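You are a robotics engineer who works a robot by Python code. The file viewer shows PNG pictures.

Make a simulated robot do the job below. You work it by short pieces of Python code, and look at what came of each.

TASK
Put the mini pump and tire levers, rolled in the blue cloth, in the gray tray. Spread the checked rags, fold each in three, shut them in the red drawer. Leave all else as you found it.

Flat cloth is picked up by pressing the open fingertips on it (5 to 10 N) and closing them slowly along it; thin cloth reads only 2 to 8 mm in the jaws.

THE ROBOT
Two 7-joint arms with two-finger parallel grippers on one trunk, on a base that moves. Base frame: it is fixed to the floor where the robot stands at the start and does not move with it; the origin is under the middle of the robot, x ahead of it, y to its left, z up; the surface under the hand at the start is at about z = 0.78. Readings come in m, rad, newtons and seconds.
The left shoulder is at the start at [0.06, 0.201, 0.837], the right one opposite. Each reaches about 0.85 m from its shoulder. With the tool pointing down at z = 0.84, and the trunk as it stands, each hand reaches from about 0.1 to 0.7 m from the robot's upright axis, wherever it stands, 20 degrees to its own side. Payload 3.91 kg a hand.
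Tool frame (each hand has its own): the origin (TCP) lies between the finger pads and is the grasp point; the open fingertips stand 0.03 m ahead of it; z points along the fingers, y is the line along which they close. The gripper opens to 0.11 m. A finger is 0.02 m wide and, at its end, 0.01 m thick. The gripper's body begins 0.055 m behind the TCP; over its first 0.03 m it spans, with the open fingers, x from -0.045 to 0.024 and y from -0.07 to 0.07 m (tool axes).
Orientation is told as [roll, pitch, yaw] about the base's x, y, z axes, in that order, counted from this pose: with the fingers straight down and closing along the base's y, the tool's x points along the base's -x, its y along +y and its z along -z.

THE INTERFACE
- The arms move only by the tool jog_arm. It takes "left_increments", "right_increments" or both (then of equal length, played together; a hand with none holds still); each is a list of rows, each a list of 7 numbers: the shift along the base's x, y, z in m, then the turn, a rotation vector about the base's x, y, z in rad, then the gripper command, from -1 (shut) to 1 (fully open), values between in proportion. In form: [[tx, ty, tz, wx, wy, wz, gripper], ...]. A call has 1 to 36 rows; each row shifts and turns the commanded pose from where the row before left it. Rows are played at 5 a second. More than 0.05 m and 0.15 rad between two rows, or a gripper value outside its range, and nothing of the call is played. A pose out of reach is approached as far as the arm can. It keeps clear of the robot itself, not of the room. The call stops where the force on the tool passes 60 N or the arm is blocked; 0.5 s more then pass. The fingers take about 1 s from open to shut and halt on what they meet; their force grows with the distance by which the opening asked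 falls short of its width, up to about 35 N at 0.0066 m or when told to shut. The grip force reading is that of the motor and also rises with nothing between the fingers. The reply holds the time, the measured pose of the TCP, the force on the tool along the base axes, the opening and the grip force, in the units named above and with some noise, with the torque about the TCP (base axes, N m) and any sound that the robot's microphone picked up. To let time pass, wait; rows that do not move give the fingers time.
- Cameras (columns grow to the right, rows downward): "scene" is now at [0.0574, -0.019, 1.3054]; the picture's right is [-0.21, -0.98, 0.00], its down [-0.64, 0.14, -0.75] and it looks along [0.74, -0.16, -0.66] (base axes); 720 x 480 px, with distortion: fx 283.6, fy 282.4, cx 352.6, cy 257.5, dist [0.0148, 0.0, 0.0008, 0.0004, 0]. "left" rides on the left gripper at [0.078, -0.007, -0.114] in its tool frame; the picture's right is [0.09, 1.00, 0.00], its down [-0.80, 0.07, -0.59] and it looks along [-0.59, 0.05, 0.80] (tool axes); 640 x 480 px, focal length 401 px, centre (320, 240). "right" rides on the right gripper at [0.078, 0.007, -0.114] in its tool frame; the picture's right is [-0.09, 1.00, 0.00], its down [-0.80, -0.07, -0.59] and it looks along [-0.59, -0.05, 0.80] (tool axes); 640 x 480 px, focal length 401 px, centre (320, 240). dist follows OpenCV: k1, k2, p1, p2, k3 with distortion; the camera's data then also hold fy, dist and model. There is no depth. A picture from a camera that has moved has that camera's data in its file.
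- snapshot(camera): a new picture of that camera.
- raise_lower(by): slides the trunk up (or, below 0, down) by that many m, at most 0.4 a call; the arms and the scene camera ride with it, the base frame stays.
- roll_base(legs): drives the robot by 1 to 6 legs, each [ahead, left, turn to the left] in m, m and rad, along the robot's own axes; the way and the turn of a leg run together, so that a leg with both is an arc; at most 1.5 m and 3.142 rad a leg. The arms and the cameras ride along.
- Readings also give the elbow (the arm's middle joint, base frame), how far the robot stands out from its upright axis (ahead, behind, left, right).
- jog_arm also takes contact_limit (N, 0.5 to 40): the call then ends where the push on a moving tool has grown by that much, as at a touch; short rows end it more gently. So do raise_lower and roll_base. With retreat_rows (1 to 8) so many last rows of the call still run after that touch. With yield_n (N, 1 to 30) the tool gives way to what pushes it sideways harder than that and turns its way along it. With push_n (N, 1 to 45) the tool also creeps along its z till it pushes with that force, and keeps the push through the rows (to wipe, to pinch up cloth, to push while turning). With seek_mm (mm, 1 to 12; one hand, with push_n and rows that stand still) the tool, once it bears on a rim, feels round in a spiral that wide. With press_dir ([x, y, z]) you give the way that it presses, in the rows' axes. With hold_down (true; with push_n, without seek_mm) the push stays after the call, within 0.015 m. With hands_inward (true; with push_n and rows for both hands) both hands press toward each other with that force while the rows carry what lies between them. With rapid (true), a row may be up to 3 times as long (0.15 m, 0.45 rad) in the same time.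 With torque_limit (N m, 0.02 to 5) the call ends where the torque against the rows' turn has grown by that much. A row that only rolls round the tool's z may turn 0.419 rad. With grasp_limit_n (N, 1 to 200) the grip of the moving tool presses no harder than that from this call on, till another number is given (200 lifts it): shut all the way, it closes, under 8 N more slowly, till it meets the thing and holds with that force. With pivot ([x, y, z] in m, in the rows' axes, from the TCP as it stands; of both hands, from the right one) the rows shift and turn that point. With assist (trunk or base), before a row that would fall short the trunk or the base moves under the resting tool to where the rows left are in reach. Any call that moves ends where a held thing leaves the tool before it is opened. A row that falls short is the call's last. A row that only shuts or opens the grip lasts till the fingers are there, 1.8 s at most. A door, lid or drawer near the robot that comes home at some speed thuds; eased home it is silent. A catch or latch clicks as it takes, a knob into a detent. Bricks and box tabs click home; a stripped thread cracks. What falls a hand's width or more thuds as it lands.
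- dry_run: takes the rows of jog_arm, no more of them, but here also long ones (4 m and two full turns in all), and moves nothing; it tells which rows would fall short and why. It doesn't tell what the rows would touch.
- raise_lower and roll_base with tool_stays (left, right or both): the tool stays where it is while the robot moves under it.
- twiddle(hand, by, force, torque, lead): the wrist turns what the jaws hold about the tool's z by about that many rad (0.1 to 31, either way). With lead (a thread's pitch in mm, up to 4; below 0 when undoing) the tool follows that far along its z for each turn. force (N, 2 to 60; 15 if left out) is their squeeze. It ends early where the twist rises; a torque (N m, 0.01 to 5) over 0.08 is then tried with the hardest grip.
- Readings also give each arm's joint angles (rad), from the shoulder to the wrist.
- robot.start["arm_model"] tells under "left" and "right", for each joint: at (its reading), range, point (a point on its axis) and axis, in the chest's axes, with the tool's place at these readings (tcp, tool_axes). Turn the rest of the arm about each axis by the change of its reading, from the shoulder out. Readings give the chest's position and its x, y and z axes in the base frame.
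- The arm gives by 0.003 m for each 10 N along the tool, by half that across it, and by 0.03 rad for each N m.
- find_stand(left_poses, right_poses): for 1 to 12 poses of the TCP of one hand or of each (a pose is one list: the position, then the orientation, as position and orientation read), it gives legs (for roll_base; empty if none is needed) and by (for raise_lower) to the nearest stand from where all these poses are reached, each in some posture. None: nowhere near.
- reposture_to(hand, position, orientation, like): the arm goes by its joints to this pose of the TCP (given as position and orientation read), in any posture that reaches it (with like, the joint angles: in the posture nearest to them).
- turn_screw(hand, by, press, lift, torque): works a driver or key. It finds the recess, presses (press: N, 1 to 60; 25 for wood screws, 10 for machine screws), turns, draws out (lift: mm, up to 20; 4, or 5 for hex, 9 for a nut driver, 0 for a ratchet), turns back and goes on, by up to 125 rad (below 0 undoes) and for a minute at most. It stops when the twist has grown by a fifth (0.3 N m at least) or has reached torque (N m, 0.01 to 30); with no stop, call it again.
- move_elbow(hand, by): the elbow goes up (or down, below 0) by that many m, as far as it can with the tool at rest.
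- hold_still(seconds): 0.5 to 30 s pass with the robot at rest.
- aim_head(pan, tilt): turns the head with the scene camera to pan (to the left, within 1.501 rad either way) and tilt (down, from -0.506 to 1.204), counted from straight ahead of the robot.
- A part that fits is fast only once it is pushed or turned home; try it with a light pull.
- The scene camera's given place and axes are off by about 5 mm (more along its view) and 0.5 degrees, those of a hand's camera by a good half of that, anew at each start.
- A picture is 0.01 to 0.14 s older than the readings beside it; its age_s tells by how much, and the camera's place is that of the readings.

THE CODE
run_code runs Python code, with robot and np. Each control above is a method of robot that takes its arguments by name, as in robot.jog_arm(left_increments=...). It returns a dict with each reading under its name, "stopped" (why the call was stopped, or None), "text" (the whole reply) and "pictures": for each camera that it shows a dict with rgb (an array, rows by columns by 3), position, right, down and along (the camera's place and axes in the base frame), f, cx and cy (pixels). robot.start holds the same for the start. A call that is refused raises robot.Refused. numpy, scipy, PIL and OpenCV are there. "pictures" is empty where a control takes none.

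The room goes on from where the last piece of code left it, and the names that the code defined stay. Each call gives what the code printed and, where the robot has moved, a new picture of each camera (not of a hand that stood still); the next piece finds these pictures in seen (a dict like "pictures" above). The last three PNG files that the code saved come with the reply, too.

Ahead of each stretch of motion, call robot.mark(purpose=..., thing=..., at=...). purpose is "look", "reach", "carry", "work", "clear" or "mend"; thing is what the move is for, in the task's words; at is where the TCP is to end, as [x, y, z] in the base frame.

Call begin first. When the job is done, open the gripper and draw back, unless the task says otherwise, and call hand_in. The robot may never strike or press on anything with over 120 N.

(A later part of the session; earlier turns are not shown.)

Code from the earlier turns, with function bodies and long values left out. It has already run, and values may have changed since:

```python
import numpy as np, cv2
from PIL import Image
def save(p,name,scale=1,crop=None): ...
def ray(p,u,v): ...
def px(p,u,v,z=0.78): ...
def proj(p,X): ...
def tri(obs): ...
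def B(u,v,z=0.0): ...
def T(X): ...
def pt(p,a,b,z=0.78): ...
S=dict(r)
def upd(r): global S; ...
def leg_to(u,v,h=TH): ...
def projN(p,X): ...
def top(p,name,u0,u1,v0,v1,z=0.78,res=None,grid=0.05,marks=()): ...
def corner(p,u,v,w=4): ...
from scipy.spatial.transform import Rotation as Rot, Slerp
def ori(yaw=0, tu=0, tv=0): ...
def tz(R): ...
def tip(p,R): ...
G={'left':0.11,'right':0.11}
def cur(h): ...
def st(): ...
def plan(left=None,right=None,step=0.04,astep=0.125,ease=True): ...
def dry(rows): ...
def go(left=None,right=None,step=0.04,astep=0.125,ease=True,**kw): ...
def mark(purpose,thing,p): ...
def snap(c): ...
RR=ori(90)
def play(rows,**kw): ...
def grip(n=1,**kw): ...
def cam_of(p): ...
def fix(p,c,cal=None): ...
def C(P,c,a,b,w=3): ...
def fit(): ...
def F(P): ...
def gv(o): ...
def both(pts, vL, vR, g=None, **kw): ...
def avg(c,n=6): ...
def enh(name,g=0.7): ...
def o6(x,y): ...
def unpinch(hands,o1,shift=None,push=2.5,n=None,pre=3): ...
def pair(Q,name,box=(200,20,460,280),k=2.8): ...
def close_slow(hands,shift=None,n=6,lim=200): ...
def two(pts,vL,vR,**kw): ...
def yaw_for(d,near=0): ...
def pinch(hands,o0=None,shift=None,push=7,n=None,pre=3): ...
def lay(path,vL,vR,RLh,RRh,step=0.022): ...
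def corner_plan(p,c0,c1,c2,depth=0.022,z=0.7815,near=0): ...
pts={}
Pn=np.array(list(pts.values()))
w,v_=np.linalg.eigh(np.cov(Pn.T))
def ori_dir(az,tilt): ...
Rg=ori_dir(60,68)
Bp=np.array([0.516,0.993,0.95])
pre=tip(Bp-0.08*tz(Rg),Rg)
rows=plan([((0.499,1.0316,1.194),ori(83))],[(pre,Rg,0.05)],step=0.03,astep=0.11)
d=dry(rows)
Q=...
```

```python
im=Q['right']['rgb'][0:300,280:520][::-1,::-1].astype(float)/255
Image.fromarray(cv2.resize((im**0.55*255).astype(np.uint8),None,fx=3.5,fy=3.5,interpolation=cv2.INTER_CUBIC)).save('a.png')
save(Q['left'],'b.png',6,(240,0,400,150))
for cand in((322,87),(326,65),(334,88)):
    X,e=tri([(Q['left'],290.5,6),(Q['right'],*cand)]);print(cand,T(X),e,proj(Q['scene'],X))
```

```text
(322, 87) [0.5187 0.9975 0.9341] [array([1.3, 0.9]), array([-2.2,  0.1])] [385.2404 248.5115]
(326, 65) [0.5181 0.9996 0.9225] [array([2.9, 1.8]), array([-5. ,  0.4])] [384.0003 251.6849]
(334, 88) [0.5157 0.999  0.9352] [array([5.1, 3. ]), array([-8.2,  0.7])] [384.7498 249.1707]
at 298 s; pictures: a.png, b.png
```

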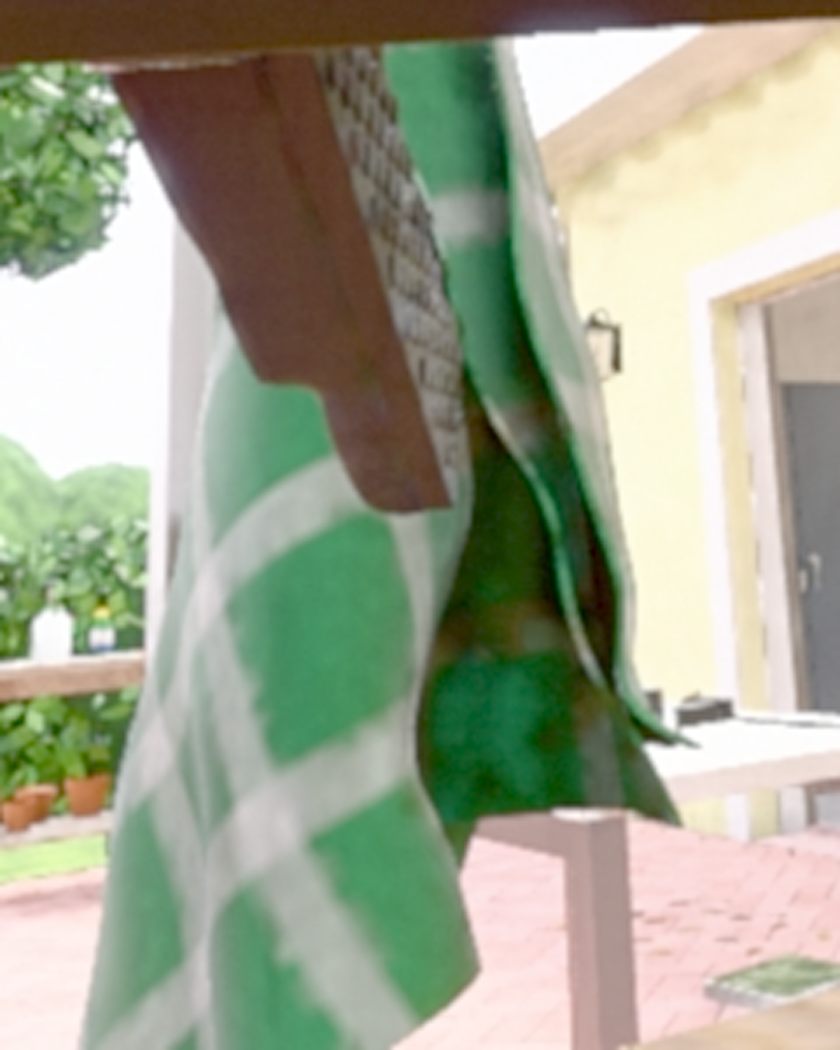

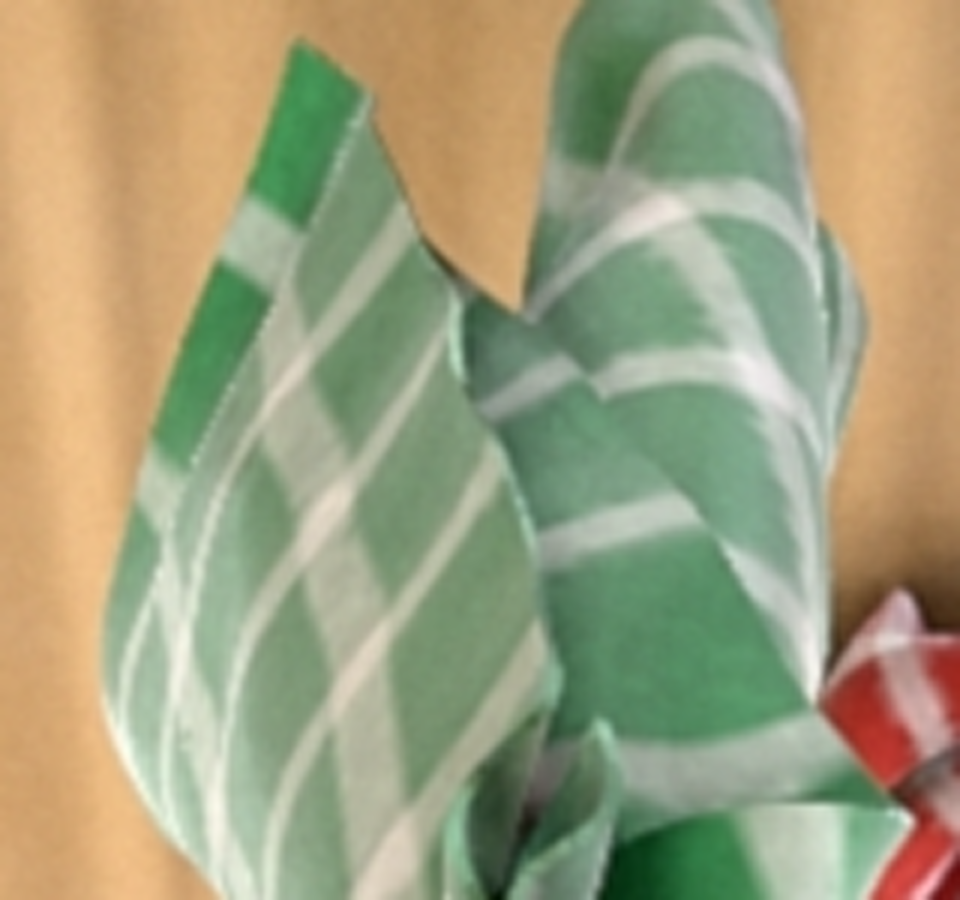

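```python
def on_line(pa,a,pb,b0,b1,rng=(-0.2,1.6)):
    best=None
    for t in np.linspace(*rng,181):
        b=np.array(b0)+t*(np.array(b1)-np.array(b0));X,e=tri([(pa,*a),(pb,*b)]);s=np.linalg.norm(proj(pa,X)-a)+np.linalg.norm(proj(pb,X)-b)
        if best is None or s<best[0]:best=(s,t,T(X))
    return best
def ro(x,y): return (520-x/3.5-0.5,300-y/3.5-0.5)
def lo(x,y): return (240+x/6-0.5,y/6-0.5)
dirn=np.array([0.5,0.866,0]);nrm=np.array([0.866,-0.5,0]);B0=np.array([0.519,0.9975,0.934])
for a in((500,420),(545,490),(570,610),(595,675),(680,820)):
    s,t,X=on_line(Q['right'],ro(*a),Q['left'],lo(900,820),lo(420,235));print('2nd',a,round(s,1),round(t,2),X,round((X-B0)@dirn,4),round((X-B0)@nrm,4))
for a in((560,420),(610,550),(620,680)):
    s,t,X=on_line(Q['right'],ro(*a),Q['left'],lo(470,310),lo(368,95));print('AB',a,round(s,1),round(t,2),X,round((X-B0)@dirn,4),round((X-B0)@nrm,4))
```

```text
2nd (500, 420) 0.4 0.87 [0.4968 1.0203 0.9895] 0.0087 -0.0306
2nd (545, 490) 0.3 0.97 [0.5027 1.0159 0.9767] 0.0078 -0.0233
2nd (570, 610) 0.1 1.02 [0.5062 1.016  0.9563] 0.0097 -0.0204
2nd (595, 675) 0.2 1.07 [0.5095 1.0143 0.9453] 0.0098 -0.0166
2nd (680, 820) 0.5 1.22 [0.5198 1.0067 0.9215] 0.0084 -0.0039
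AB (560, 420) 0.1 0.42 [0.5033 1.0101 0.9881] 0.0031 -0.0199
AB (610, 550) 0.1 0.81 [0.5083 1.0042 0.9656] 0.0005 -0.0126
AB (620, 680) 0.1 0.86 [0.5096 1.006  0.9446] 0.0027 -0.0124
at 298 s; pictures: none, as the robot has not moved
```

```python
def on_poly(pa,a,pb,poly):
    return min((on_line(pa,a,pb,poly[i],poly[i+1],(0,1)) for i in range(len(poly)-1)),key=lambda x:x[0])
AB=[lo(*x) for x in((368,95),(420,235),(460,295),(468,380),(505,450),(535,540),(548,640),(560,690),(545,720))]
for a in((497,50),(510,150),(515,240),(535,340),(560,420),(610,550),(622,640)):
    s,t,X=on_poly(Q['right'],ro(*a),Q['left'],AB);print('AB',a,round(s,1),X,round((X-B0)@dirn,4),round((X-B0)@nrm,4))
for t in np.linspace(0,0.9,7):
    b=np.array(lo(900,820))+t*(np.array(lo(420,235))-np.array(lo(900,820)))
    best=min(((np.linalg.norm(proj(Q['scene'],px(Q['left'],*b,z))-np.array(s_)),z) for z in np.arange(0.95,1.16,0.002) for s_ in [(300+x/5-.4,140+y/5-.4) for x,y in zip(np.linspace(378,412,40),np.linspace(345,545,40))]))
    X=pt(Q['left'],*b,best[1]);print('AD',round(best[0],1),X,round((X-B0)@dirn,4),round((X-B0)@nrm,4))
```

```text
AB (497, 50) 0.1 [0.4971 1.0152 1.0575] 0.0044 -0.0279
AB (510, 150) 0.1 [0.4988 1.0154 1.0382] 0.0054 -0.0264
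AB (515, 240) 0.1 [0.4991 1.0158 1.0213] 0.0059 -0.0264
AB (535, 340) 0.1 [0.501  1.0135 1.0027] 0.0049 -0.0236
AB (560, 420) 0.1 [0.5042 1.0118 0.9883] 0.005 -0.02
AB (610, 550) 0.1 [0.5086 1.0049 0.9656] 0.0012 -0.0127
AB (622, 640) 0.1 [0.5099 1.0049 0.951 ] 0.0019 -0.0116
AD 0.4 [0.4625 1.0358 1.114 ] 0.0049 -0.068
AD 0.5 [0.4671 1.0331 1.1   ] 0.0049 -0.0627
AD 0.3 [0.4721 1.0305 1.084 ] 0.0051 -0.0571
AD 0.3 [0.4776 1.0276 1.066 ] 0.0054 -0.0509
AD 0.2 [0.4838 1.0243 1.046 ] 0.0056 -0.0439
AD 0.3 [0.4908 1.0201 1.026 ] 0.0054 -0.0357
AD 0.3 [0.4986 1.0165 0.998 ] 0.0062 -0.0272
at 298 s; pictures: none, as the robot has not moved
```

```python
def W(d,n,z): p=B0+dirn*d+nrm*n;p[2]=z;return p
mark("reach","green rag's second corner",tip(W(0.022,-0.009,0.945),Rg))
rows=plan(right=[(tip(W(-0.03,-0.029,1.088),Rg),Rg,0.017)],step=0.03);print(dry(rows)['text']);play(rows)
Pa=avg('right',2)
go(right=[(tip(W(0.024,-0.029,1.068),Rg),Rg,0.017)],step=0.015);st()
Q={c_:avg(c_,2) for c_ in('left','right','scene')}
def up(p,box,g=0.55):
    im=p['rgb'][box[1]:box[3],box[0]:box[2]][::-1,::-1].astype(float)/255;return (im**g*255).astype(np.uint8)
Image.fromarray(cv2.resize(np.hstack([up(Pa,(200,0,460,300)),up(Q['right'],(200,0,460,300))]),None,fx=2.8,fy=2.8,interpolation=cv2.INTER_CUBIC)).save('a.png')
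save(Q['left'],'b.png',5,(220,0,420,170))
```

```text
every row is in reach
left tcp [0.4988 1.0318 1.1942] tip [0.4987 1.0319 1.1642] rpy [ 0.3 -0.3 83.1] open 0.0024 ff 34.8 F [ 0.3  0.4 -0.4] q [-0.857, 0.805, -0.394, 0.665, -0.019, 1.904, 1.998]
right tcp [0.4927 1.009  1.0791] tip [0.5066 1.0332 1.0679] rpy [ -0.3 -68.1  60.4] open 0.0175 ff 0.0 F [-0.9  0.1  0.2] q [0.405, 0.218, 0.529, 2.035, 1.152, 0.581, -1.984]
base [0.0248 1.0738] -0.003 t 300.6 stopped None chest z 1.0163
at 302 s; pictures: scene, right, a.png, b.png
```

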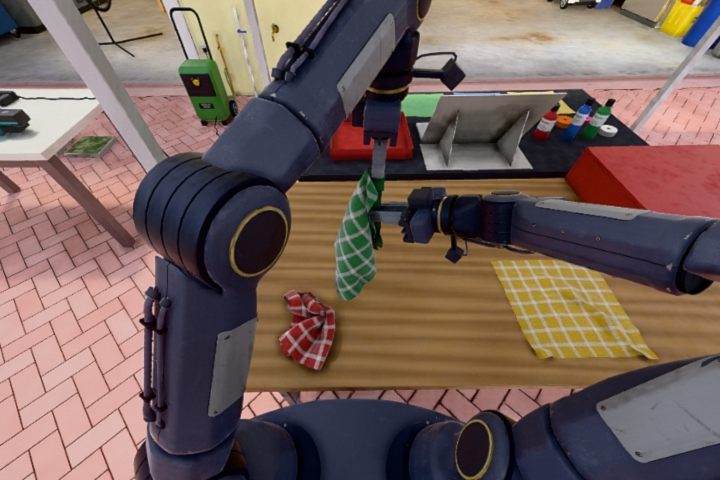

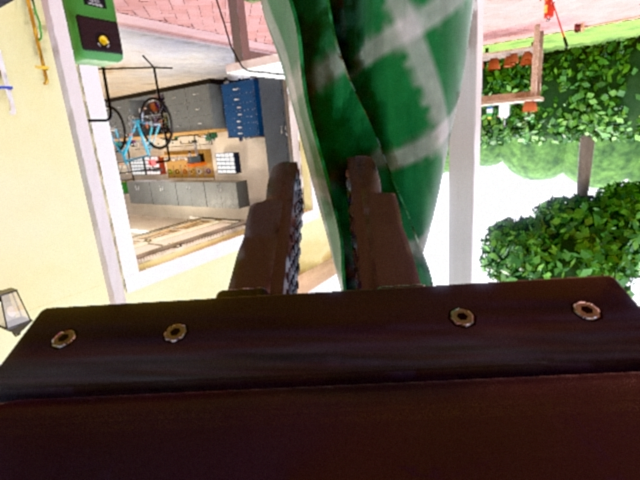

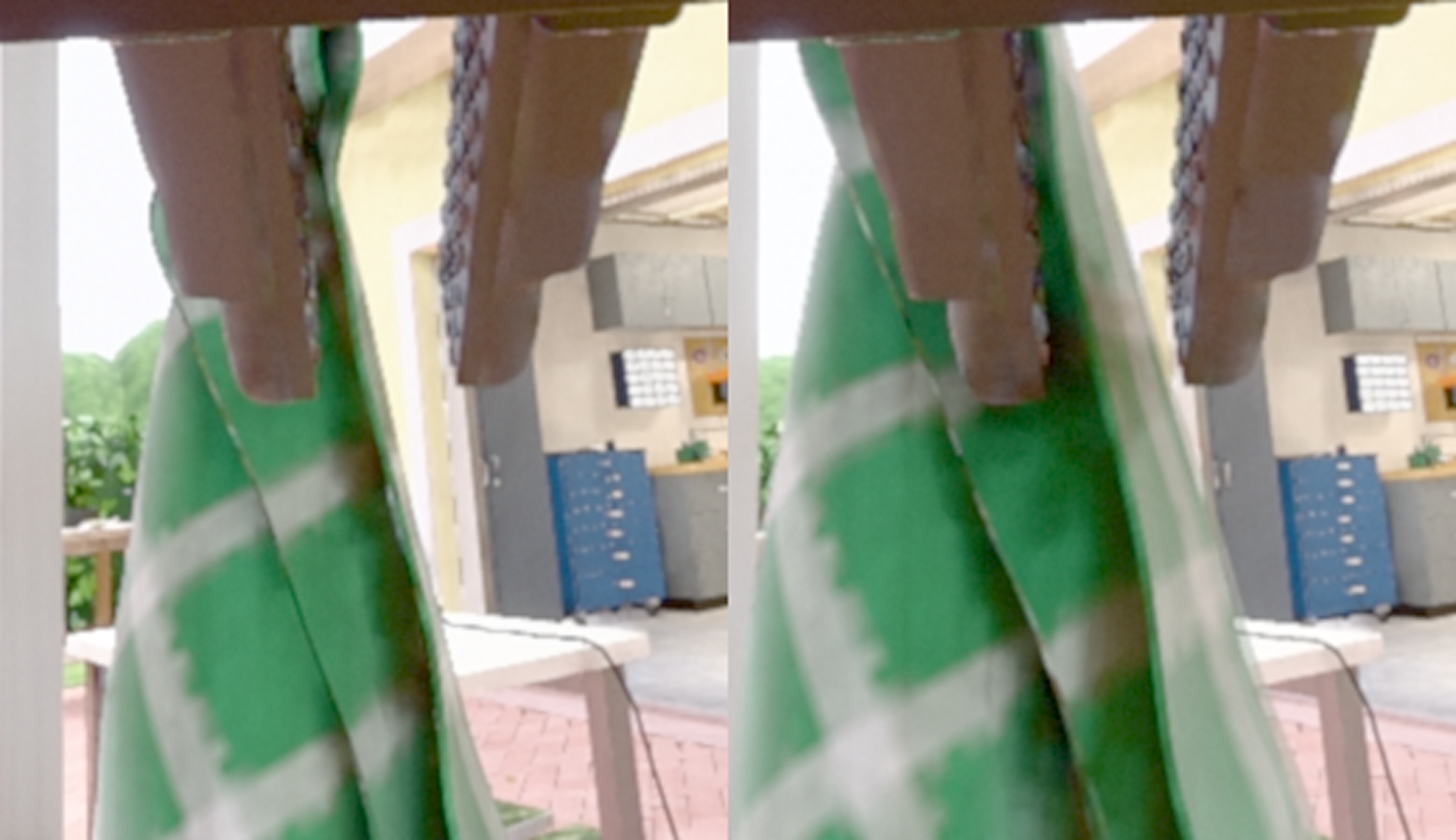

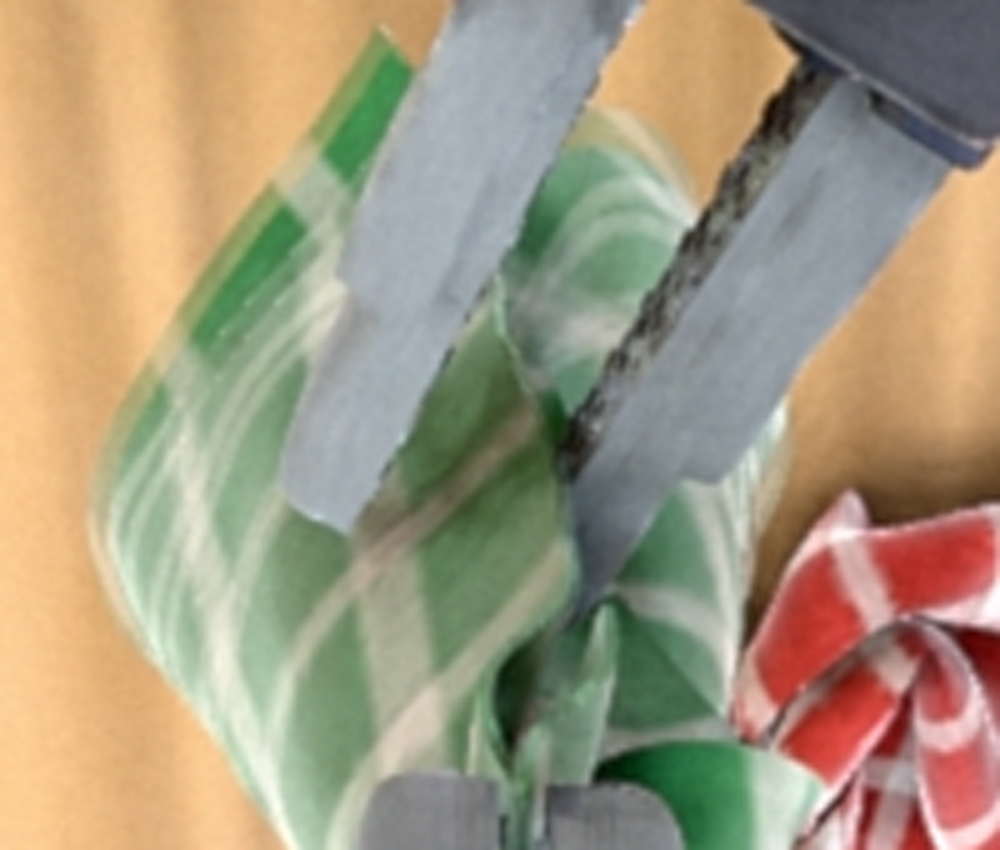

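```python
go(right=[(tip(W(0.027,-0.019,1.035),Rg),Rg,0.012),(tip(W(0.028,-0.008,0.99),Rg),Rg,0.012),(tip(W(0.027,0.002,0.95),Rg),Rg,0.012)],step=0.014);st()
Q={c_:snap(c_) for c_ in('left','right','scene')};Q=F(Q)
Image.fromarray(cv2.resize(up(Q['right'],(200,0,460,300)),None,fx=3,fy=3,interpolation=cv2.INTER_CUBIC)).save('a.png')
save(Q['left'],'b.png',5,(220,0,420,170))
```

```text
left tcp [0.4989 1.0316 1.1943] tip [0.4987 1.0318 1.1643] rpy [ 0.3 -0.3 83.1] open 0.0024 ff 35.3 F [ 0.   0.2 -0.3] q [-0.857, 0.805, -0.394, 0.665, -0.019, 1.904, 1.998]
right tcp [0.5201 0.9951 0.9616] tip [0.534  1.0193 0.9505] rpy [ -0.  -68.2  60.1] open 0.0126 ff 0.1 F [-0.9  0.1  0.3] q [0.531, 0.572, 0.534, 2.037, 1.365, 0.49, -2.515]
base [0.0249 1.0738] -0.003 t 306.7 stopped None chest z 1.0163
at 307 s; pictures: scene, right, a.png, b.png
```

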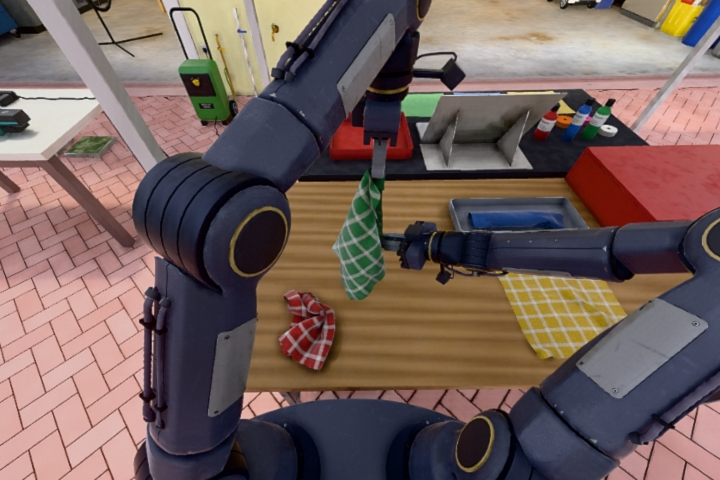

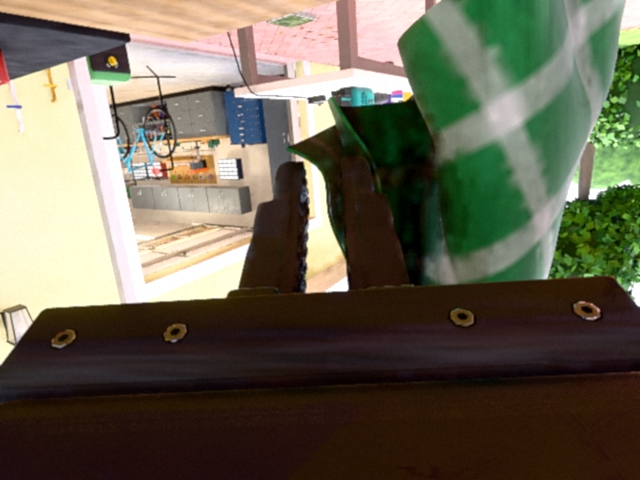

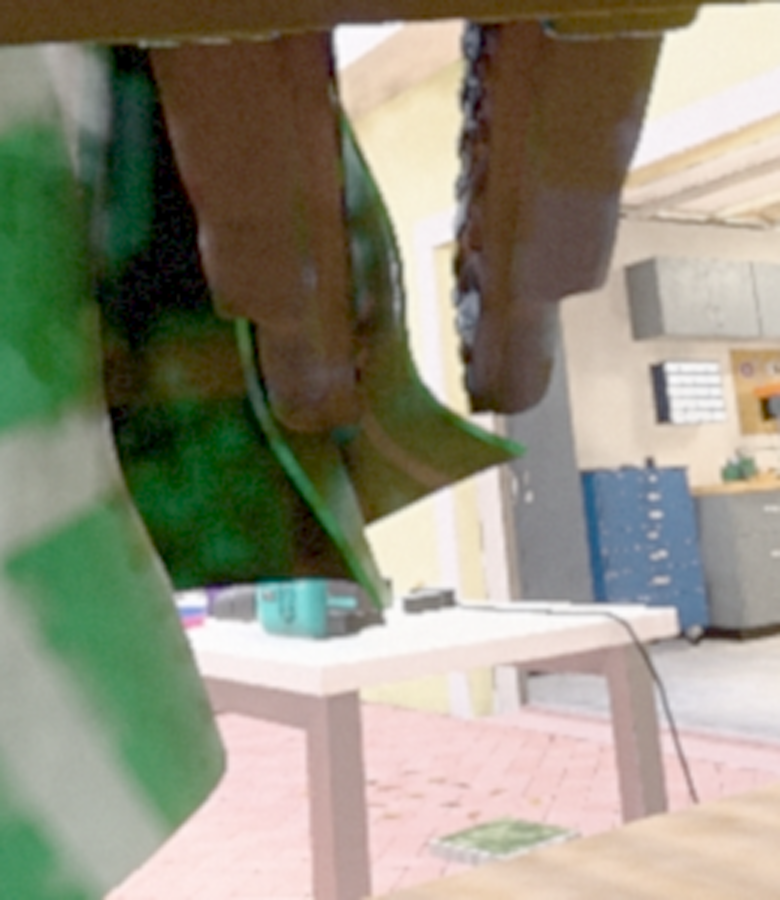

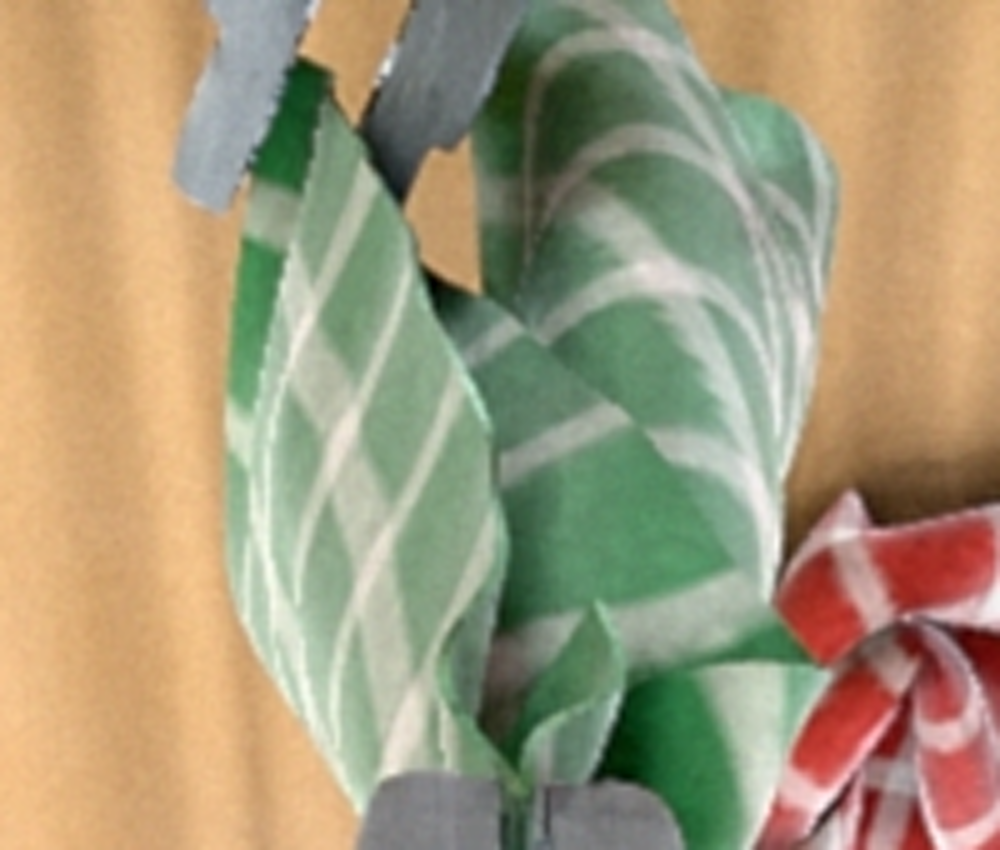

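```python
go(right=[(tip(W(0.032,0.003,0.948),Rg),Rg,0.012)],step=0.005)
mark("work","green rag, held by two corners",(0.47,0.89,1.125))
grip(right=0,grasp_limit_n=200);grip(right=0);st()
pl=cur('left')[0]+np.array([0,0,-0.03]);pr=cur('right')[0]+0.03*tz(cur('right')[1]);print(np.linalg.norm(pl-pr))
Lw=[];Rw=[]
for f in (0.33,0.66,1.0):
    a=np.radians(90*f);mid=(pl+pr)/2*(1-f)+np.array([0.47,1.0,1.095])*f
    d=np.array([-0.03*(1-f),0.205*np.sin(a),0.205*np.cos(a)])/2
    Ra=ori(83*(1-f));Rb_=Slerp([0,1],Rot.concatenate([Rg,RR]))(f)
    Lw.append((tip(mid+d,Ra),Ra));Rw.append((tip(mid-d,Rb_),Rb_))
rows=plan(Lw,Rw,step=0.025,astep=0.11);d=dry(rows);print(len(rows['left']),d['text'])
if 'every row' in d['text'] and S['right_finger_force']>30:
    play(rows);st()
Q={c_:avg(c_,2) for c_ in('left','right','scene')};save(Q['scene'],'b.png',4,(270,130,510,350))
```

```text
left tcp [0.4989 1.0317 1.1942] tip [0.4987 1.0318 1.1642] rpy [ 0.3 -0.3 83.1] open 0.0024 ff 35.2 F [ 0.   0.  -0.3] q [-0.857, 0.805, -0.394, 0.665, -0.019, 1.904, 1.998]
right tcp [0.5237 1.     0.9591] tip [0.5376 1.0242 0.948 ] rpy [  0.1 -68.2  59.9] open 0.0018 ff 35.2 F [-0.9  0.1  0.3] q [0.518, 0.592, 0.538, 2.026, 1.377, 0.475, -2.525]
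base [0.0249 1.0738] -0.003 t 309.3 stopped None chest z 1.0163
0.21981467729640905
15 every row is in reach
left tcp [0.4697 1.1028 1.1244] tip [0.4694 1.1029 1.0944] rpy [0.2 0.5 0.4] open 0.0024 ff 35.2 F [ 0.4 -0.1 -0.2] q [-0.705, 0.511, -0.14, 1.258, -0.222, 1.58, 0.609]
right tcp [0.4701 0.8978 1.1255] tip [0.4701 0.8976 1.0955] rpy [ 0.   0.5 89.8] open 0.0018 ff 35.0 F [-0.2  0.3  0.3] q [-0.258, 0.286, 0.094, 1.405, -0.363, 1.58, -1.201]
base [0.0248 1.0738] -0.003 t 313.0 stopped None chest z 1.0163
at 314 s; pictures: scene, right, left, b.png
```

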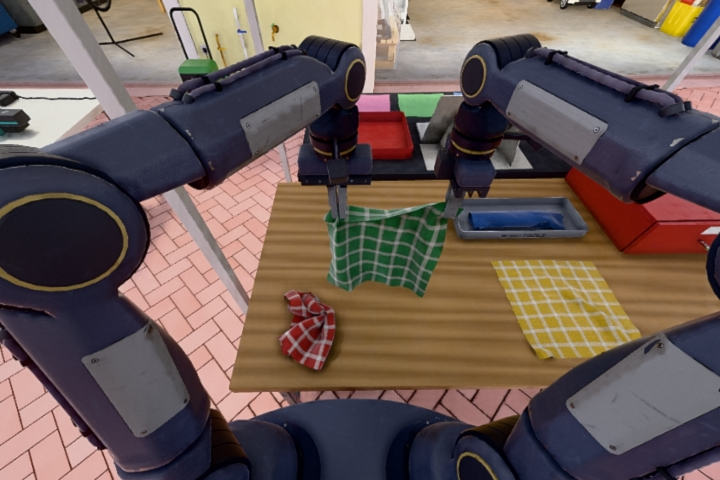

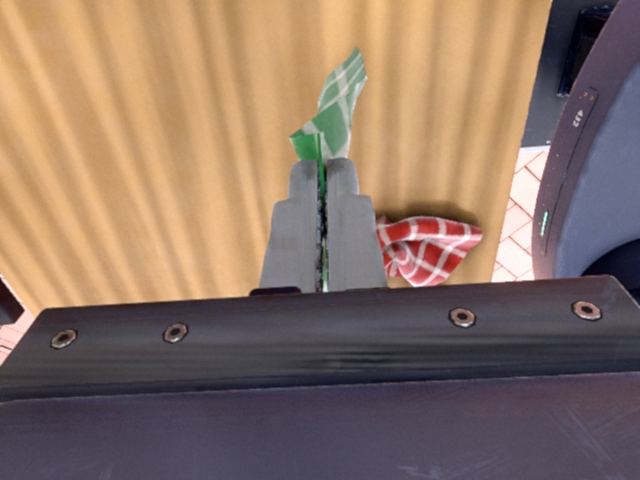

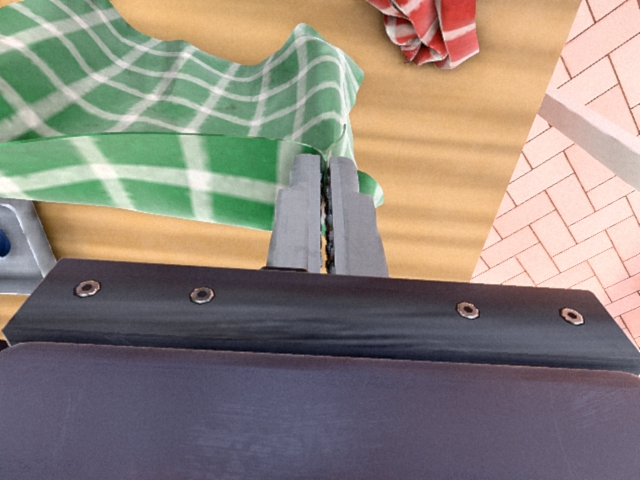

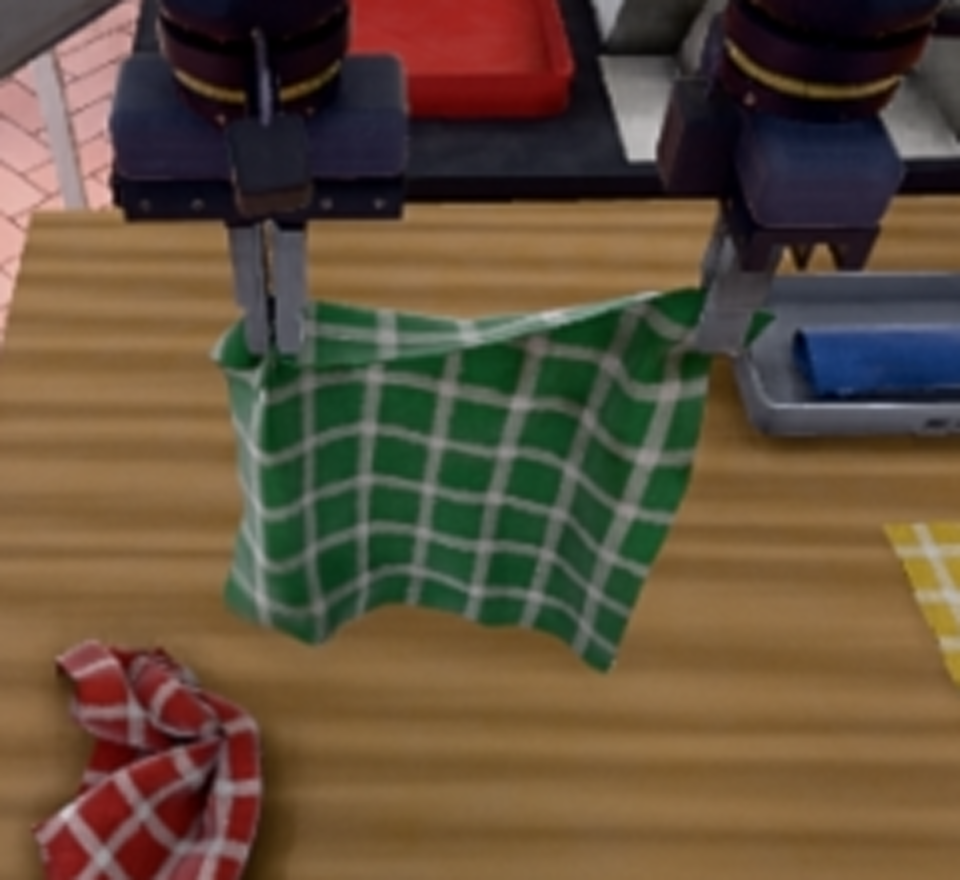

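```python
mark("work","green rag, spread on the table",(0.33,0.935,0.822))
r=upd(robot.roll_base(legs=[leg_to(0.025,0.83)]))
vl=cur('left')[0][1];vr=cur('right')[0][1];print(vl,vr)
go([((0.47,vl+0.012,1.125),ori(0))],[((0.47,vr-0.012,1.125),RR)],step=0.003,ease=False,contact_limit=1.2);st()
sp=cur('left')[0][1]-cur('right')[0][1];print(sp)
Q={c_:avg(c_,2) for c_ in('scene',)};save(Q['scene'],'b.png',4,(270,130,510,350))
```

```text
0.8613983370926098 0.6559445142533809
  >> stopped in row 3 (left hand): the force on the tool changed by as much as was asked; the commanded pose now lies on the row's line, as far along as the tool got
left tcp [0.4699 0.865  1.1257] tip [0.4698 0.8649 1.0957] rpy [-0.1  0.3  0.6] open 0.0024 ff 35.0 F [ 0.4 -1.  -0.3] q [-0.7, 0.501, -0.14, 1.264, -0.222, 1.576, 0.602]
right tcp [0.4712 0.6529 1.1254] tip [0.4712 0.6529 1.0954] rpy [-0.   0.1 90.2] open 0.0018 ff 34.7 F [-0.5  1.   0.2] q [-0.25, 0.279, 0.091, 1.408, -0.358, 1.576, -1.213]
base [0.0301 0.8363] 0.008 t 317.4 stopped stopped in row 3 (left hand): the force on the tool changed by as much as was asked; the commanded pose now lies on the row's line, as far along as the tool got chest z 1.0163
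0.2120785985202972
at 318 s; pictures: scene, right, left, b.png
```

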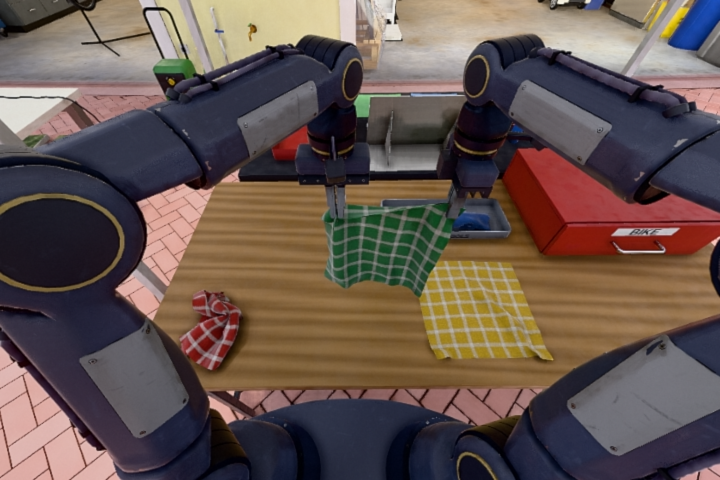

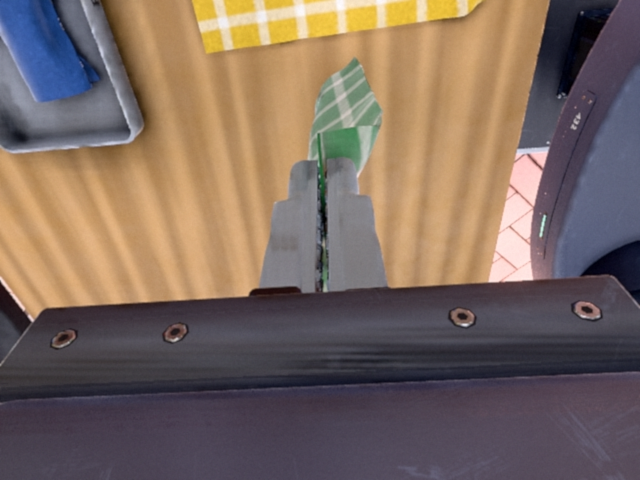

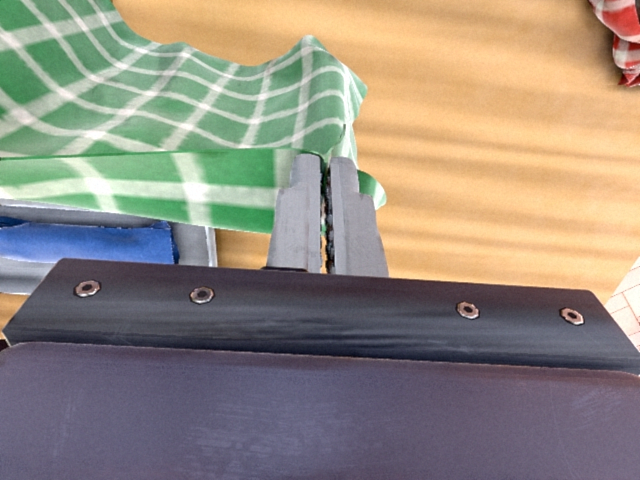

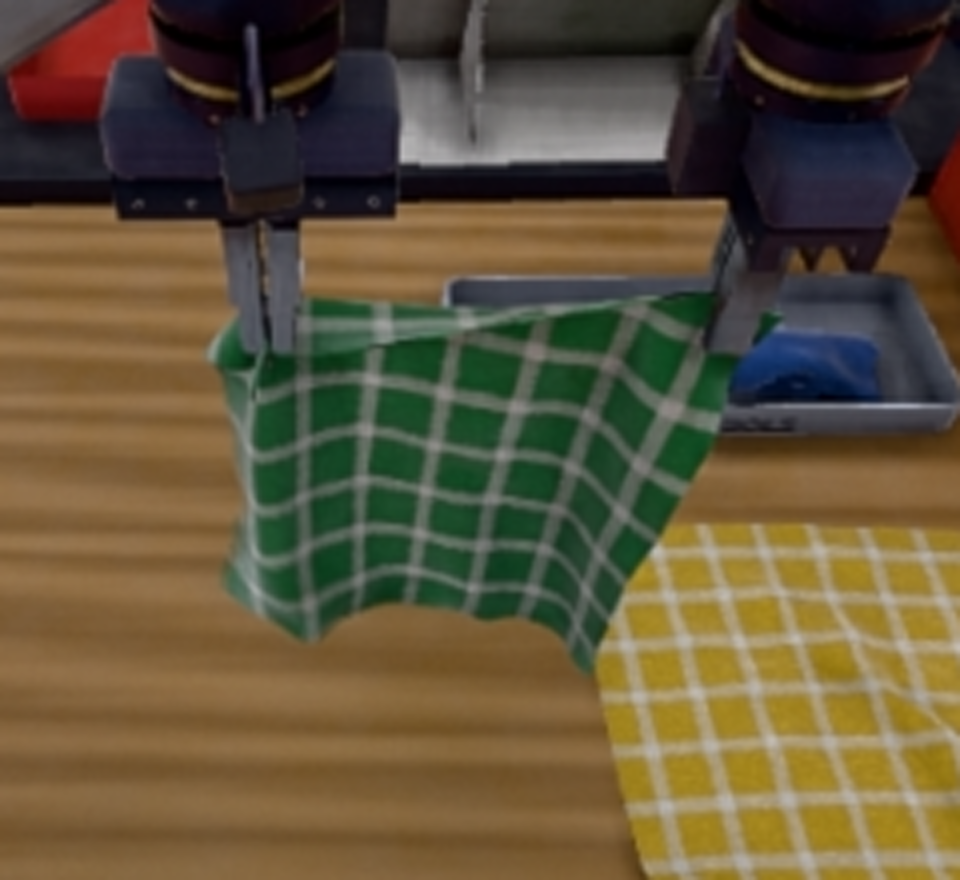

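```python
rows=lay([(0.56,1.085),(0.645,1.065),(0.645,1.045),(0.59,1.005),(0.47,0.90),(0.37,0.82),(0.33,0.79)],0.935,0.727,ori(0),RR,step=[0.03,0.025,0.012,0.02,0.025,0.025,0.02])
d=dry(rows);print(len(rows['left']),d['text'])
if 'every row' in d['text']: play(rows);st()
Q={c_:avg(c_,3) for c_ in('left','right','scene')};top(Q['scene'],'b.png',0.25,0.70,0.62,1.06,z=0.783)
```

```text
28 every row is in reach
left tcp [0.3306 0.9342 0.8191] tip [0.3307 0.9342 0.7891] rpy [ 0.  -0.1 -0.4] open 0.0024 ff 35.2 F [ 0.1  0.2 -0.4] q [-0.649, 0.634, -0.3, 2.309, -0.401, 0.382, 0.768]
right tcp [0.3303 0.7263 0.8198] tip [0.3303 0.7262 0.7898] rpy [-0.1  0.1 89.7] open 0.0018 ff 35.1 F [-0.1  0.3  0.7] q [-0.435, 0.593, -0.087, 2.325, -0.702, 0.445, -0.536]
base [0.0301 0.8363] 0.008 t 326.4 stopped None chest z 1.0163
at 326 s; pictures: scene, right, left, b.png
```

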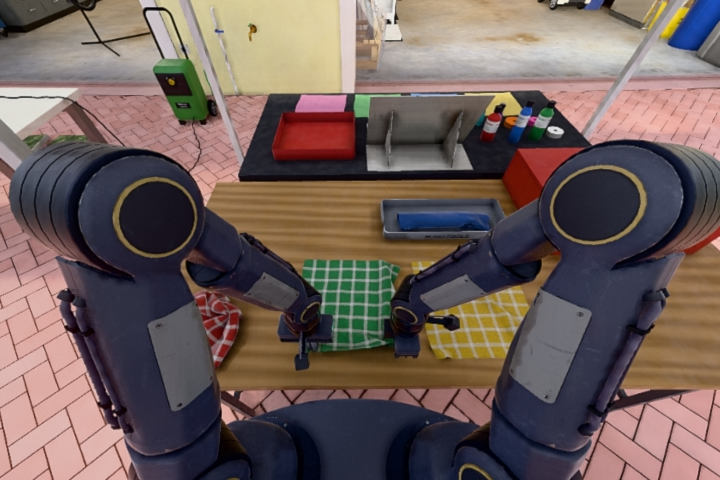

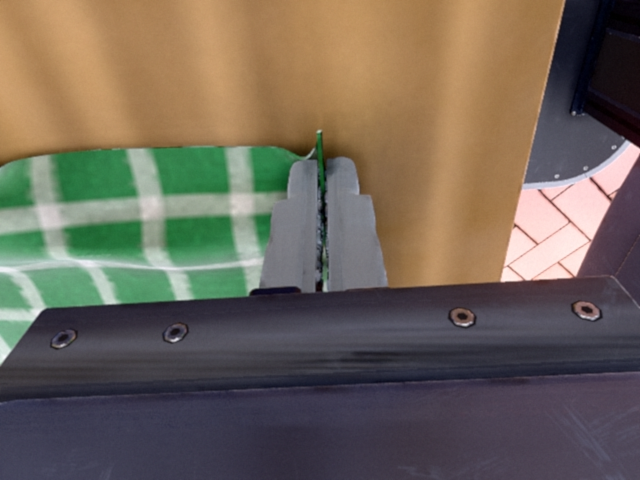

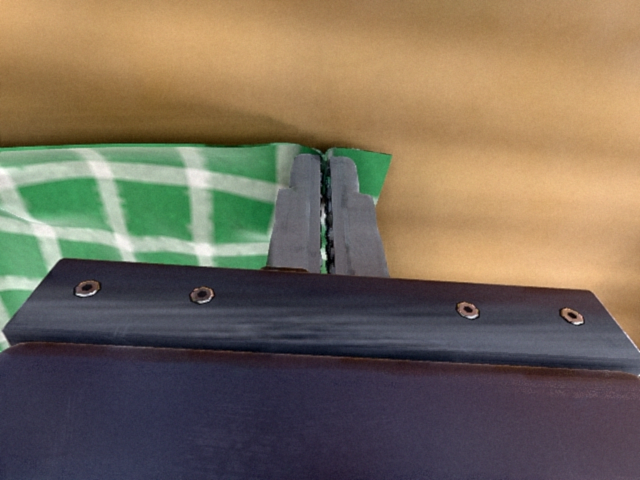

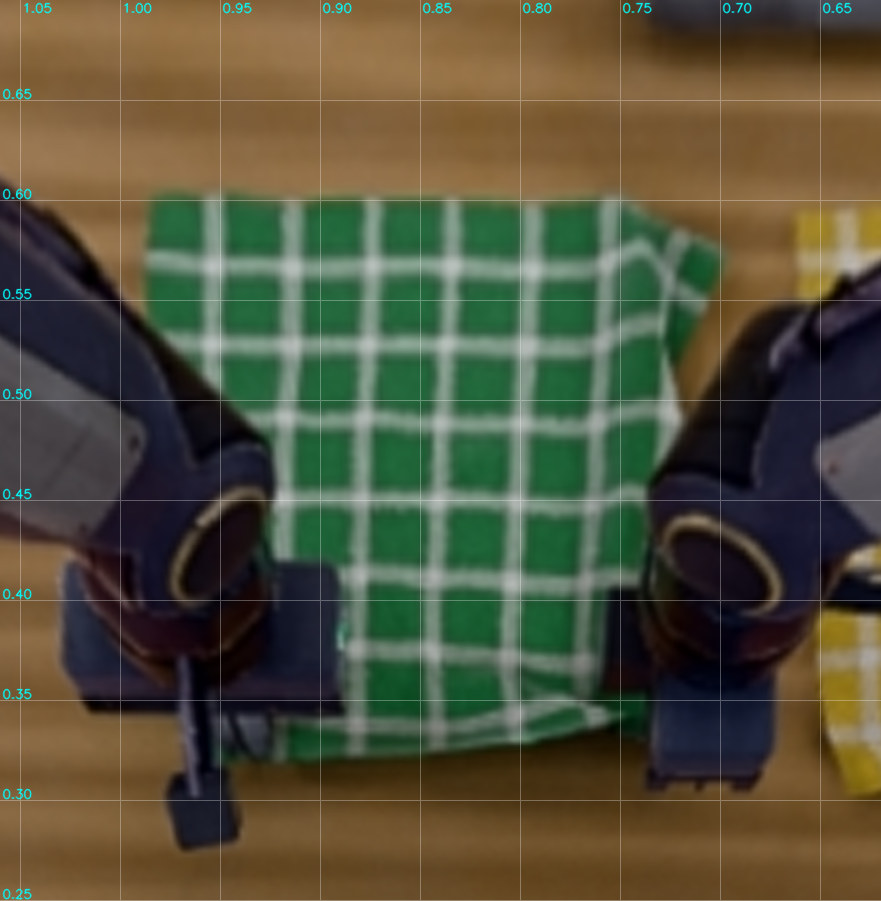

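```python
st()
import inspect
p=avg('scene',4)
top(p,'t.png',0.2,0.9,0.3,1.4)
save(p,'s.png',2)
```

```text
left tcp [0.3306 0.9342 0.8191] tip [0.3307 0.9342 0.7891] rpy [ 0.  -0.1 -0.4] open 0.0024 ff 35.2 F [ 0.1  0.2 -0.4] q [-0.649, 0.634, -0.3, 2.309, -0.401, 0.382, 0.768]
right tcp [0.3303 0.7263 0.8198] tip [0.3303 0.7262 0.7898] rpy [-0.1  0.1 89.7] open 0.0018 ff 35.1 F [-0.1  0.3  0.7] q [-0.435, 0.593, -0.087, 2.325, -0.702, 0.445, -0.536]
base [0.0301 0.8363] 0.008 t 326.4 stopped None chest z 1.0163
at 326 s; pictures: t.png, s.png
```

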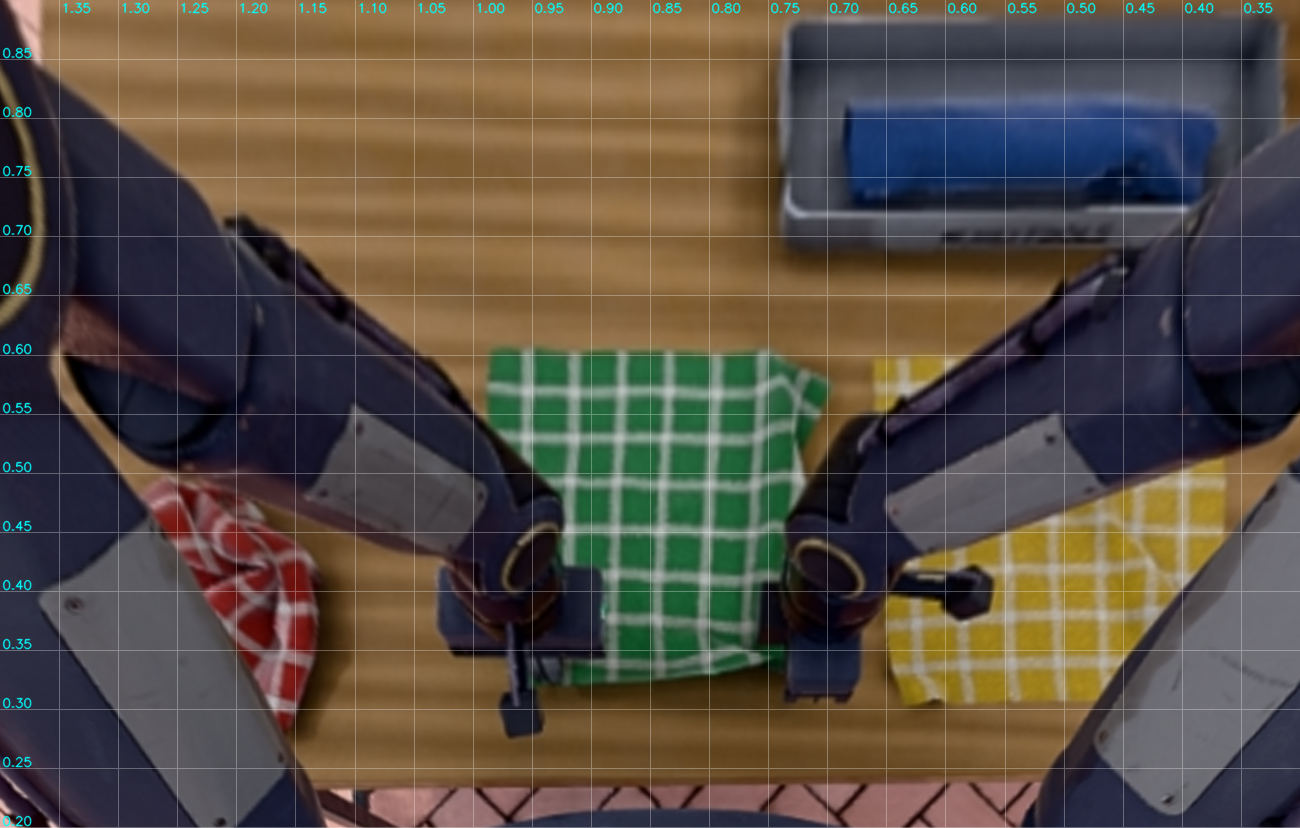

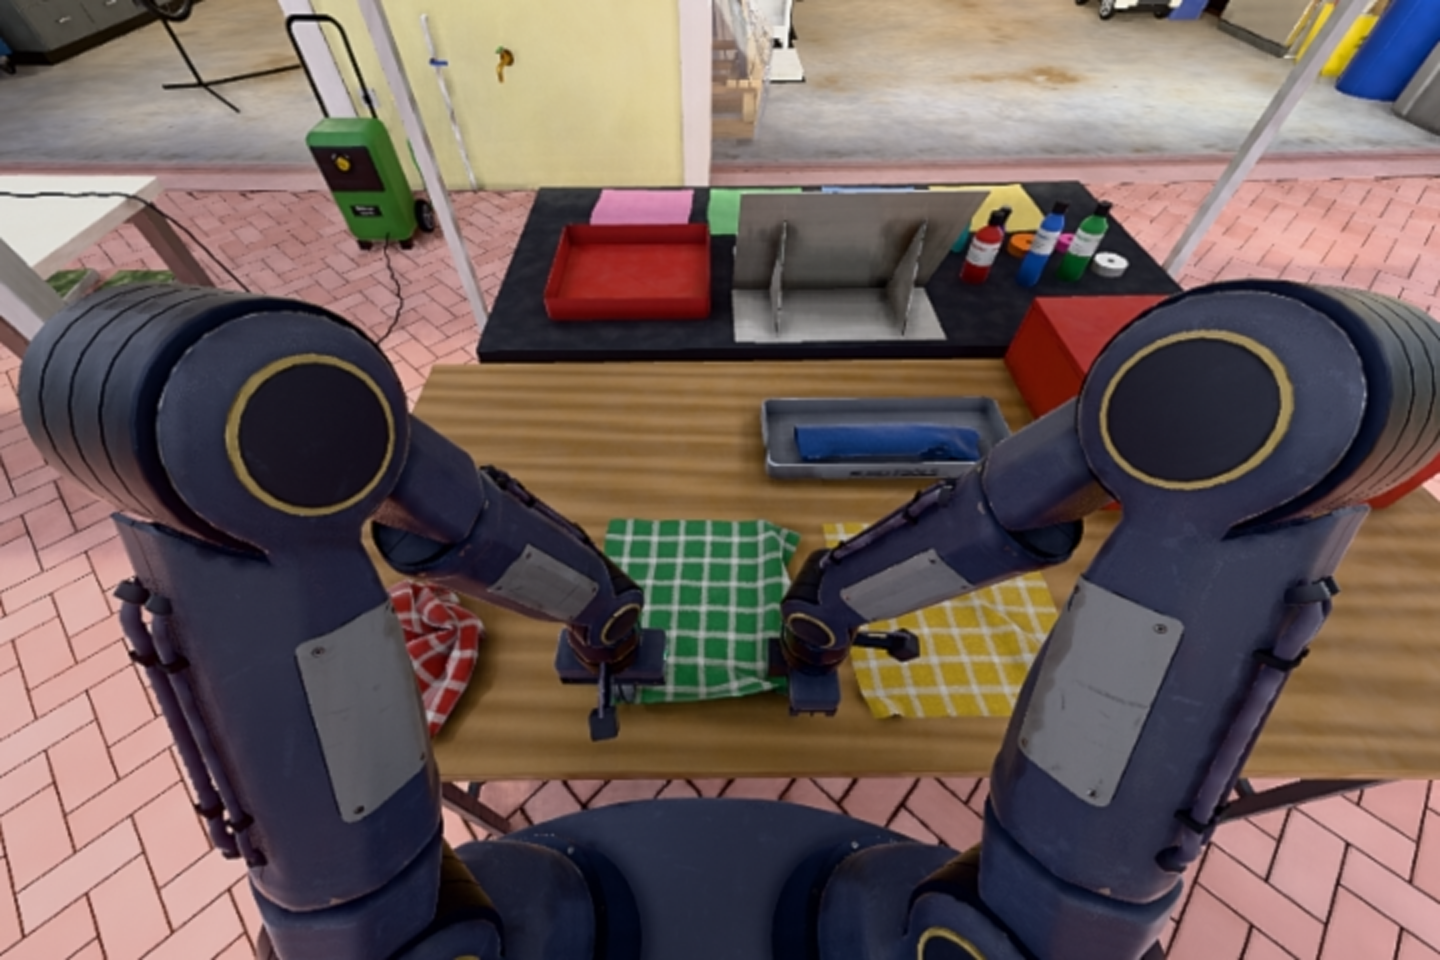

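```python
save(avg('left',3),'l.png',1.5); save(avg('right',3),'r.png',1.5)
print(G)
```

```text
{'left': 0.0, 'right': 0.0}
at 326 s; pictures: l.png, r.png
```

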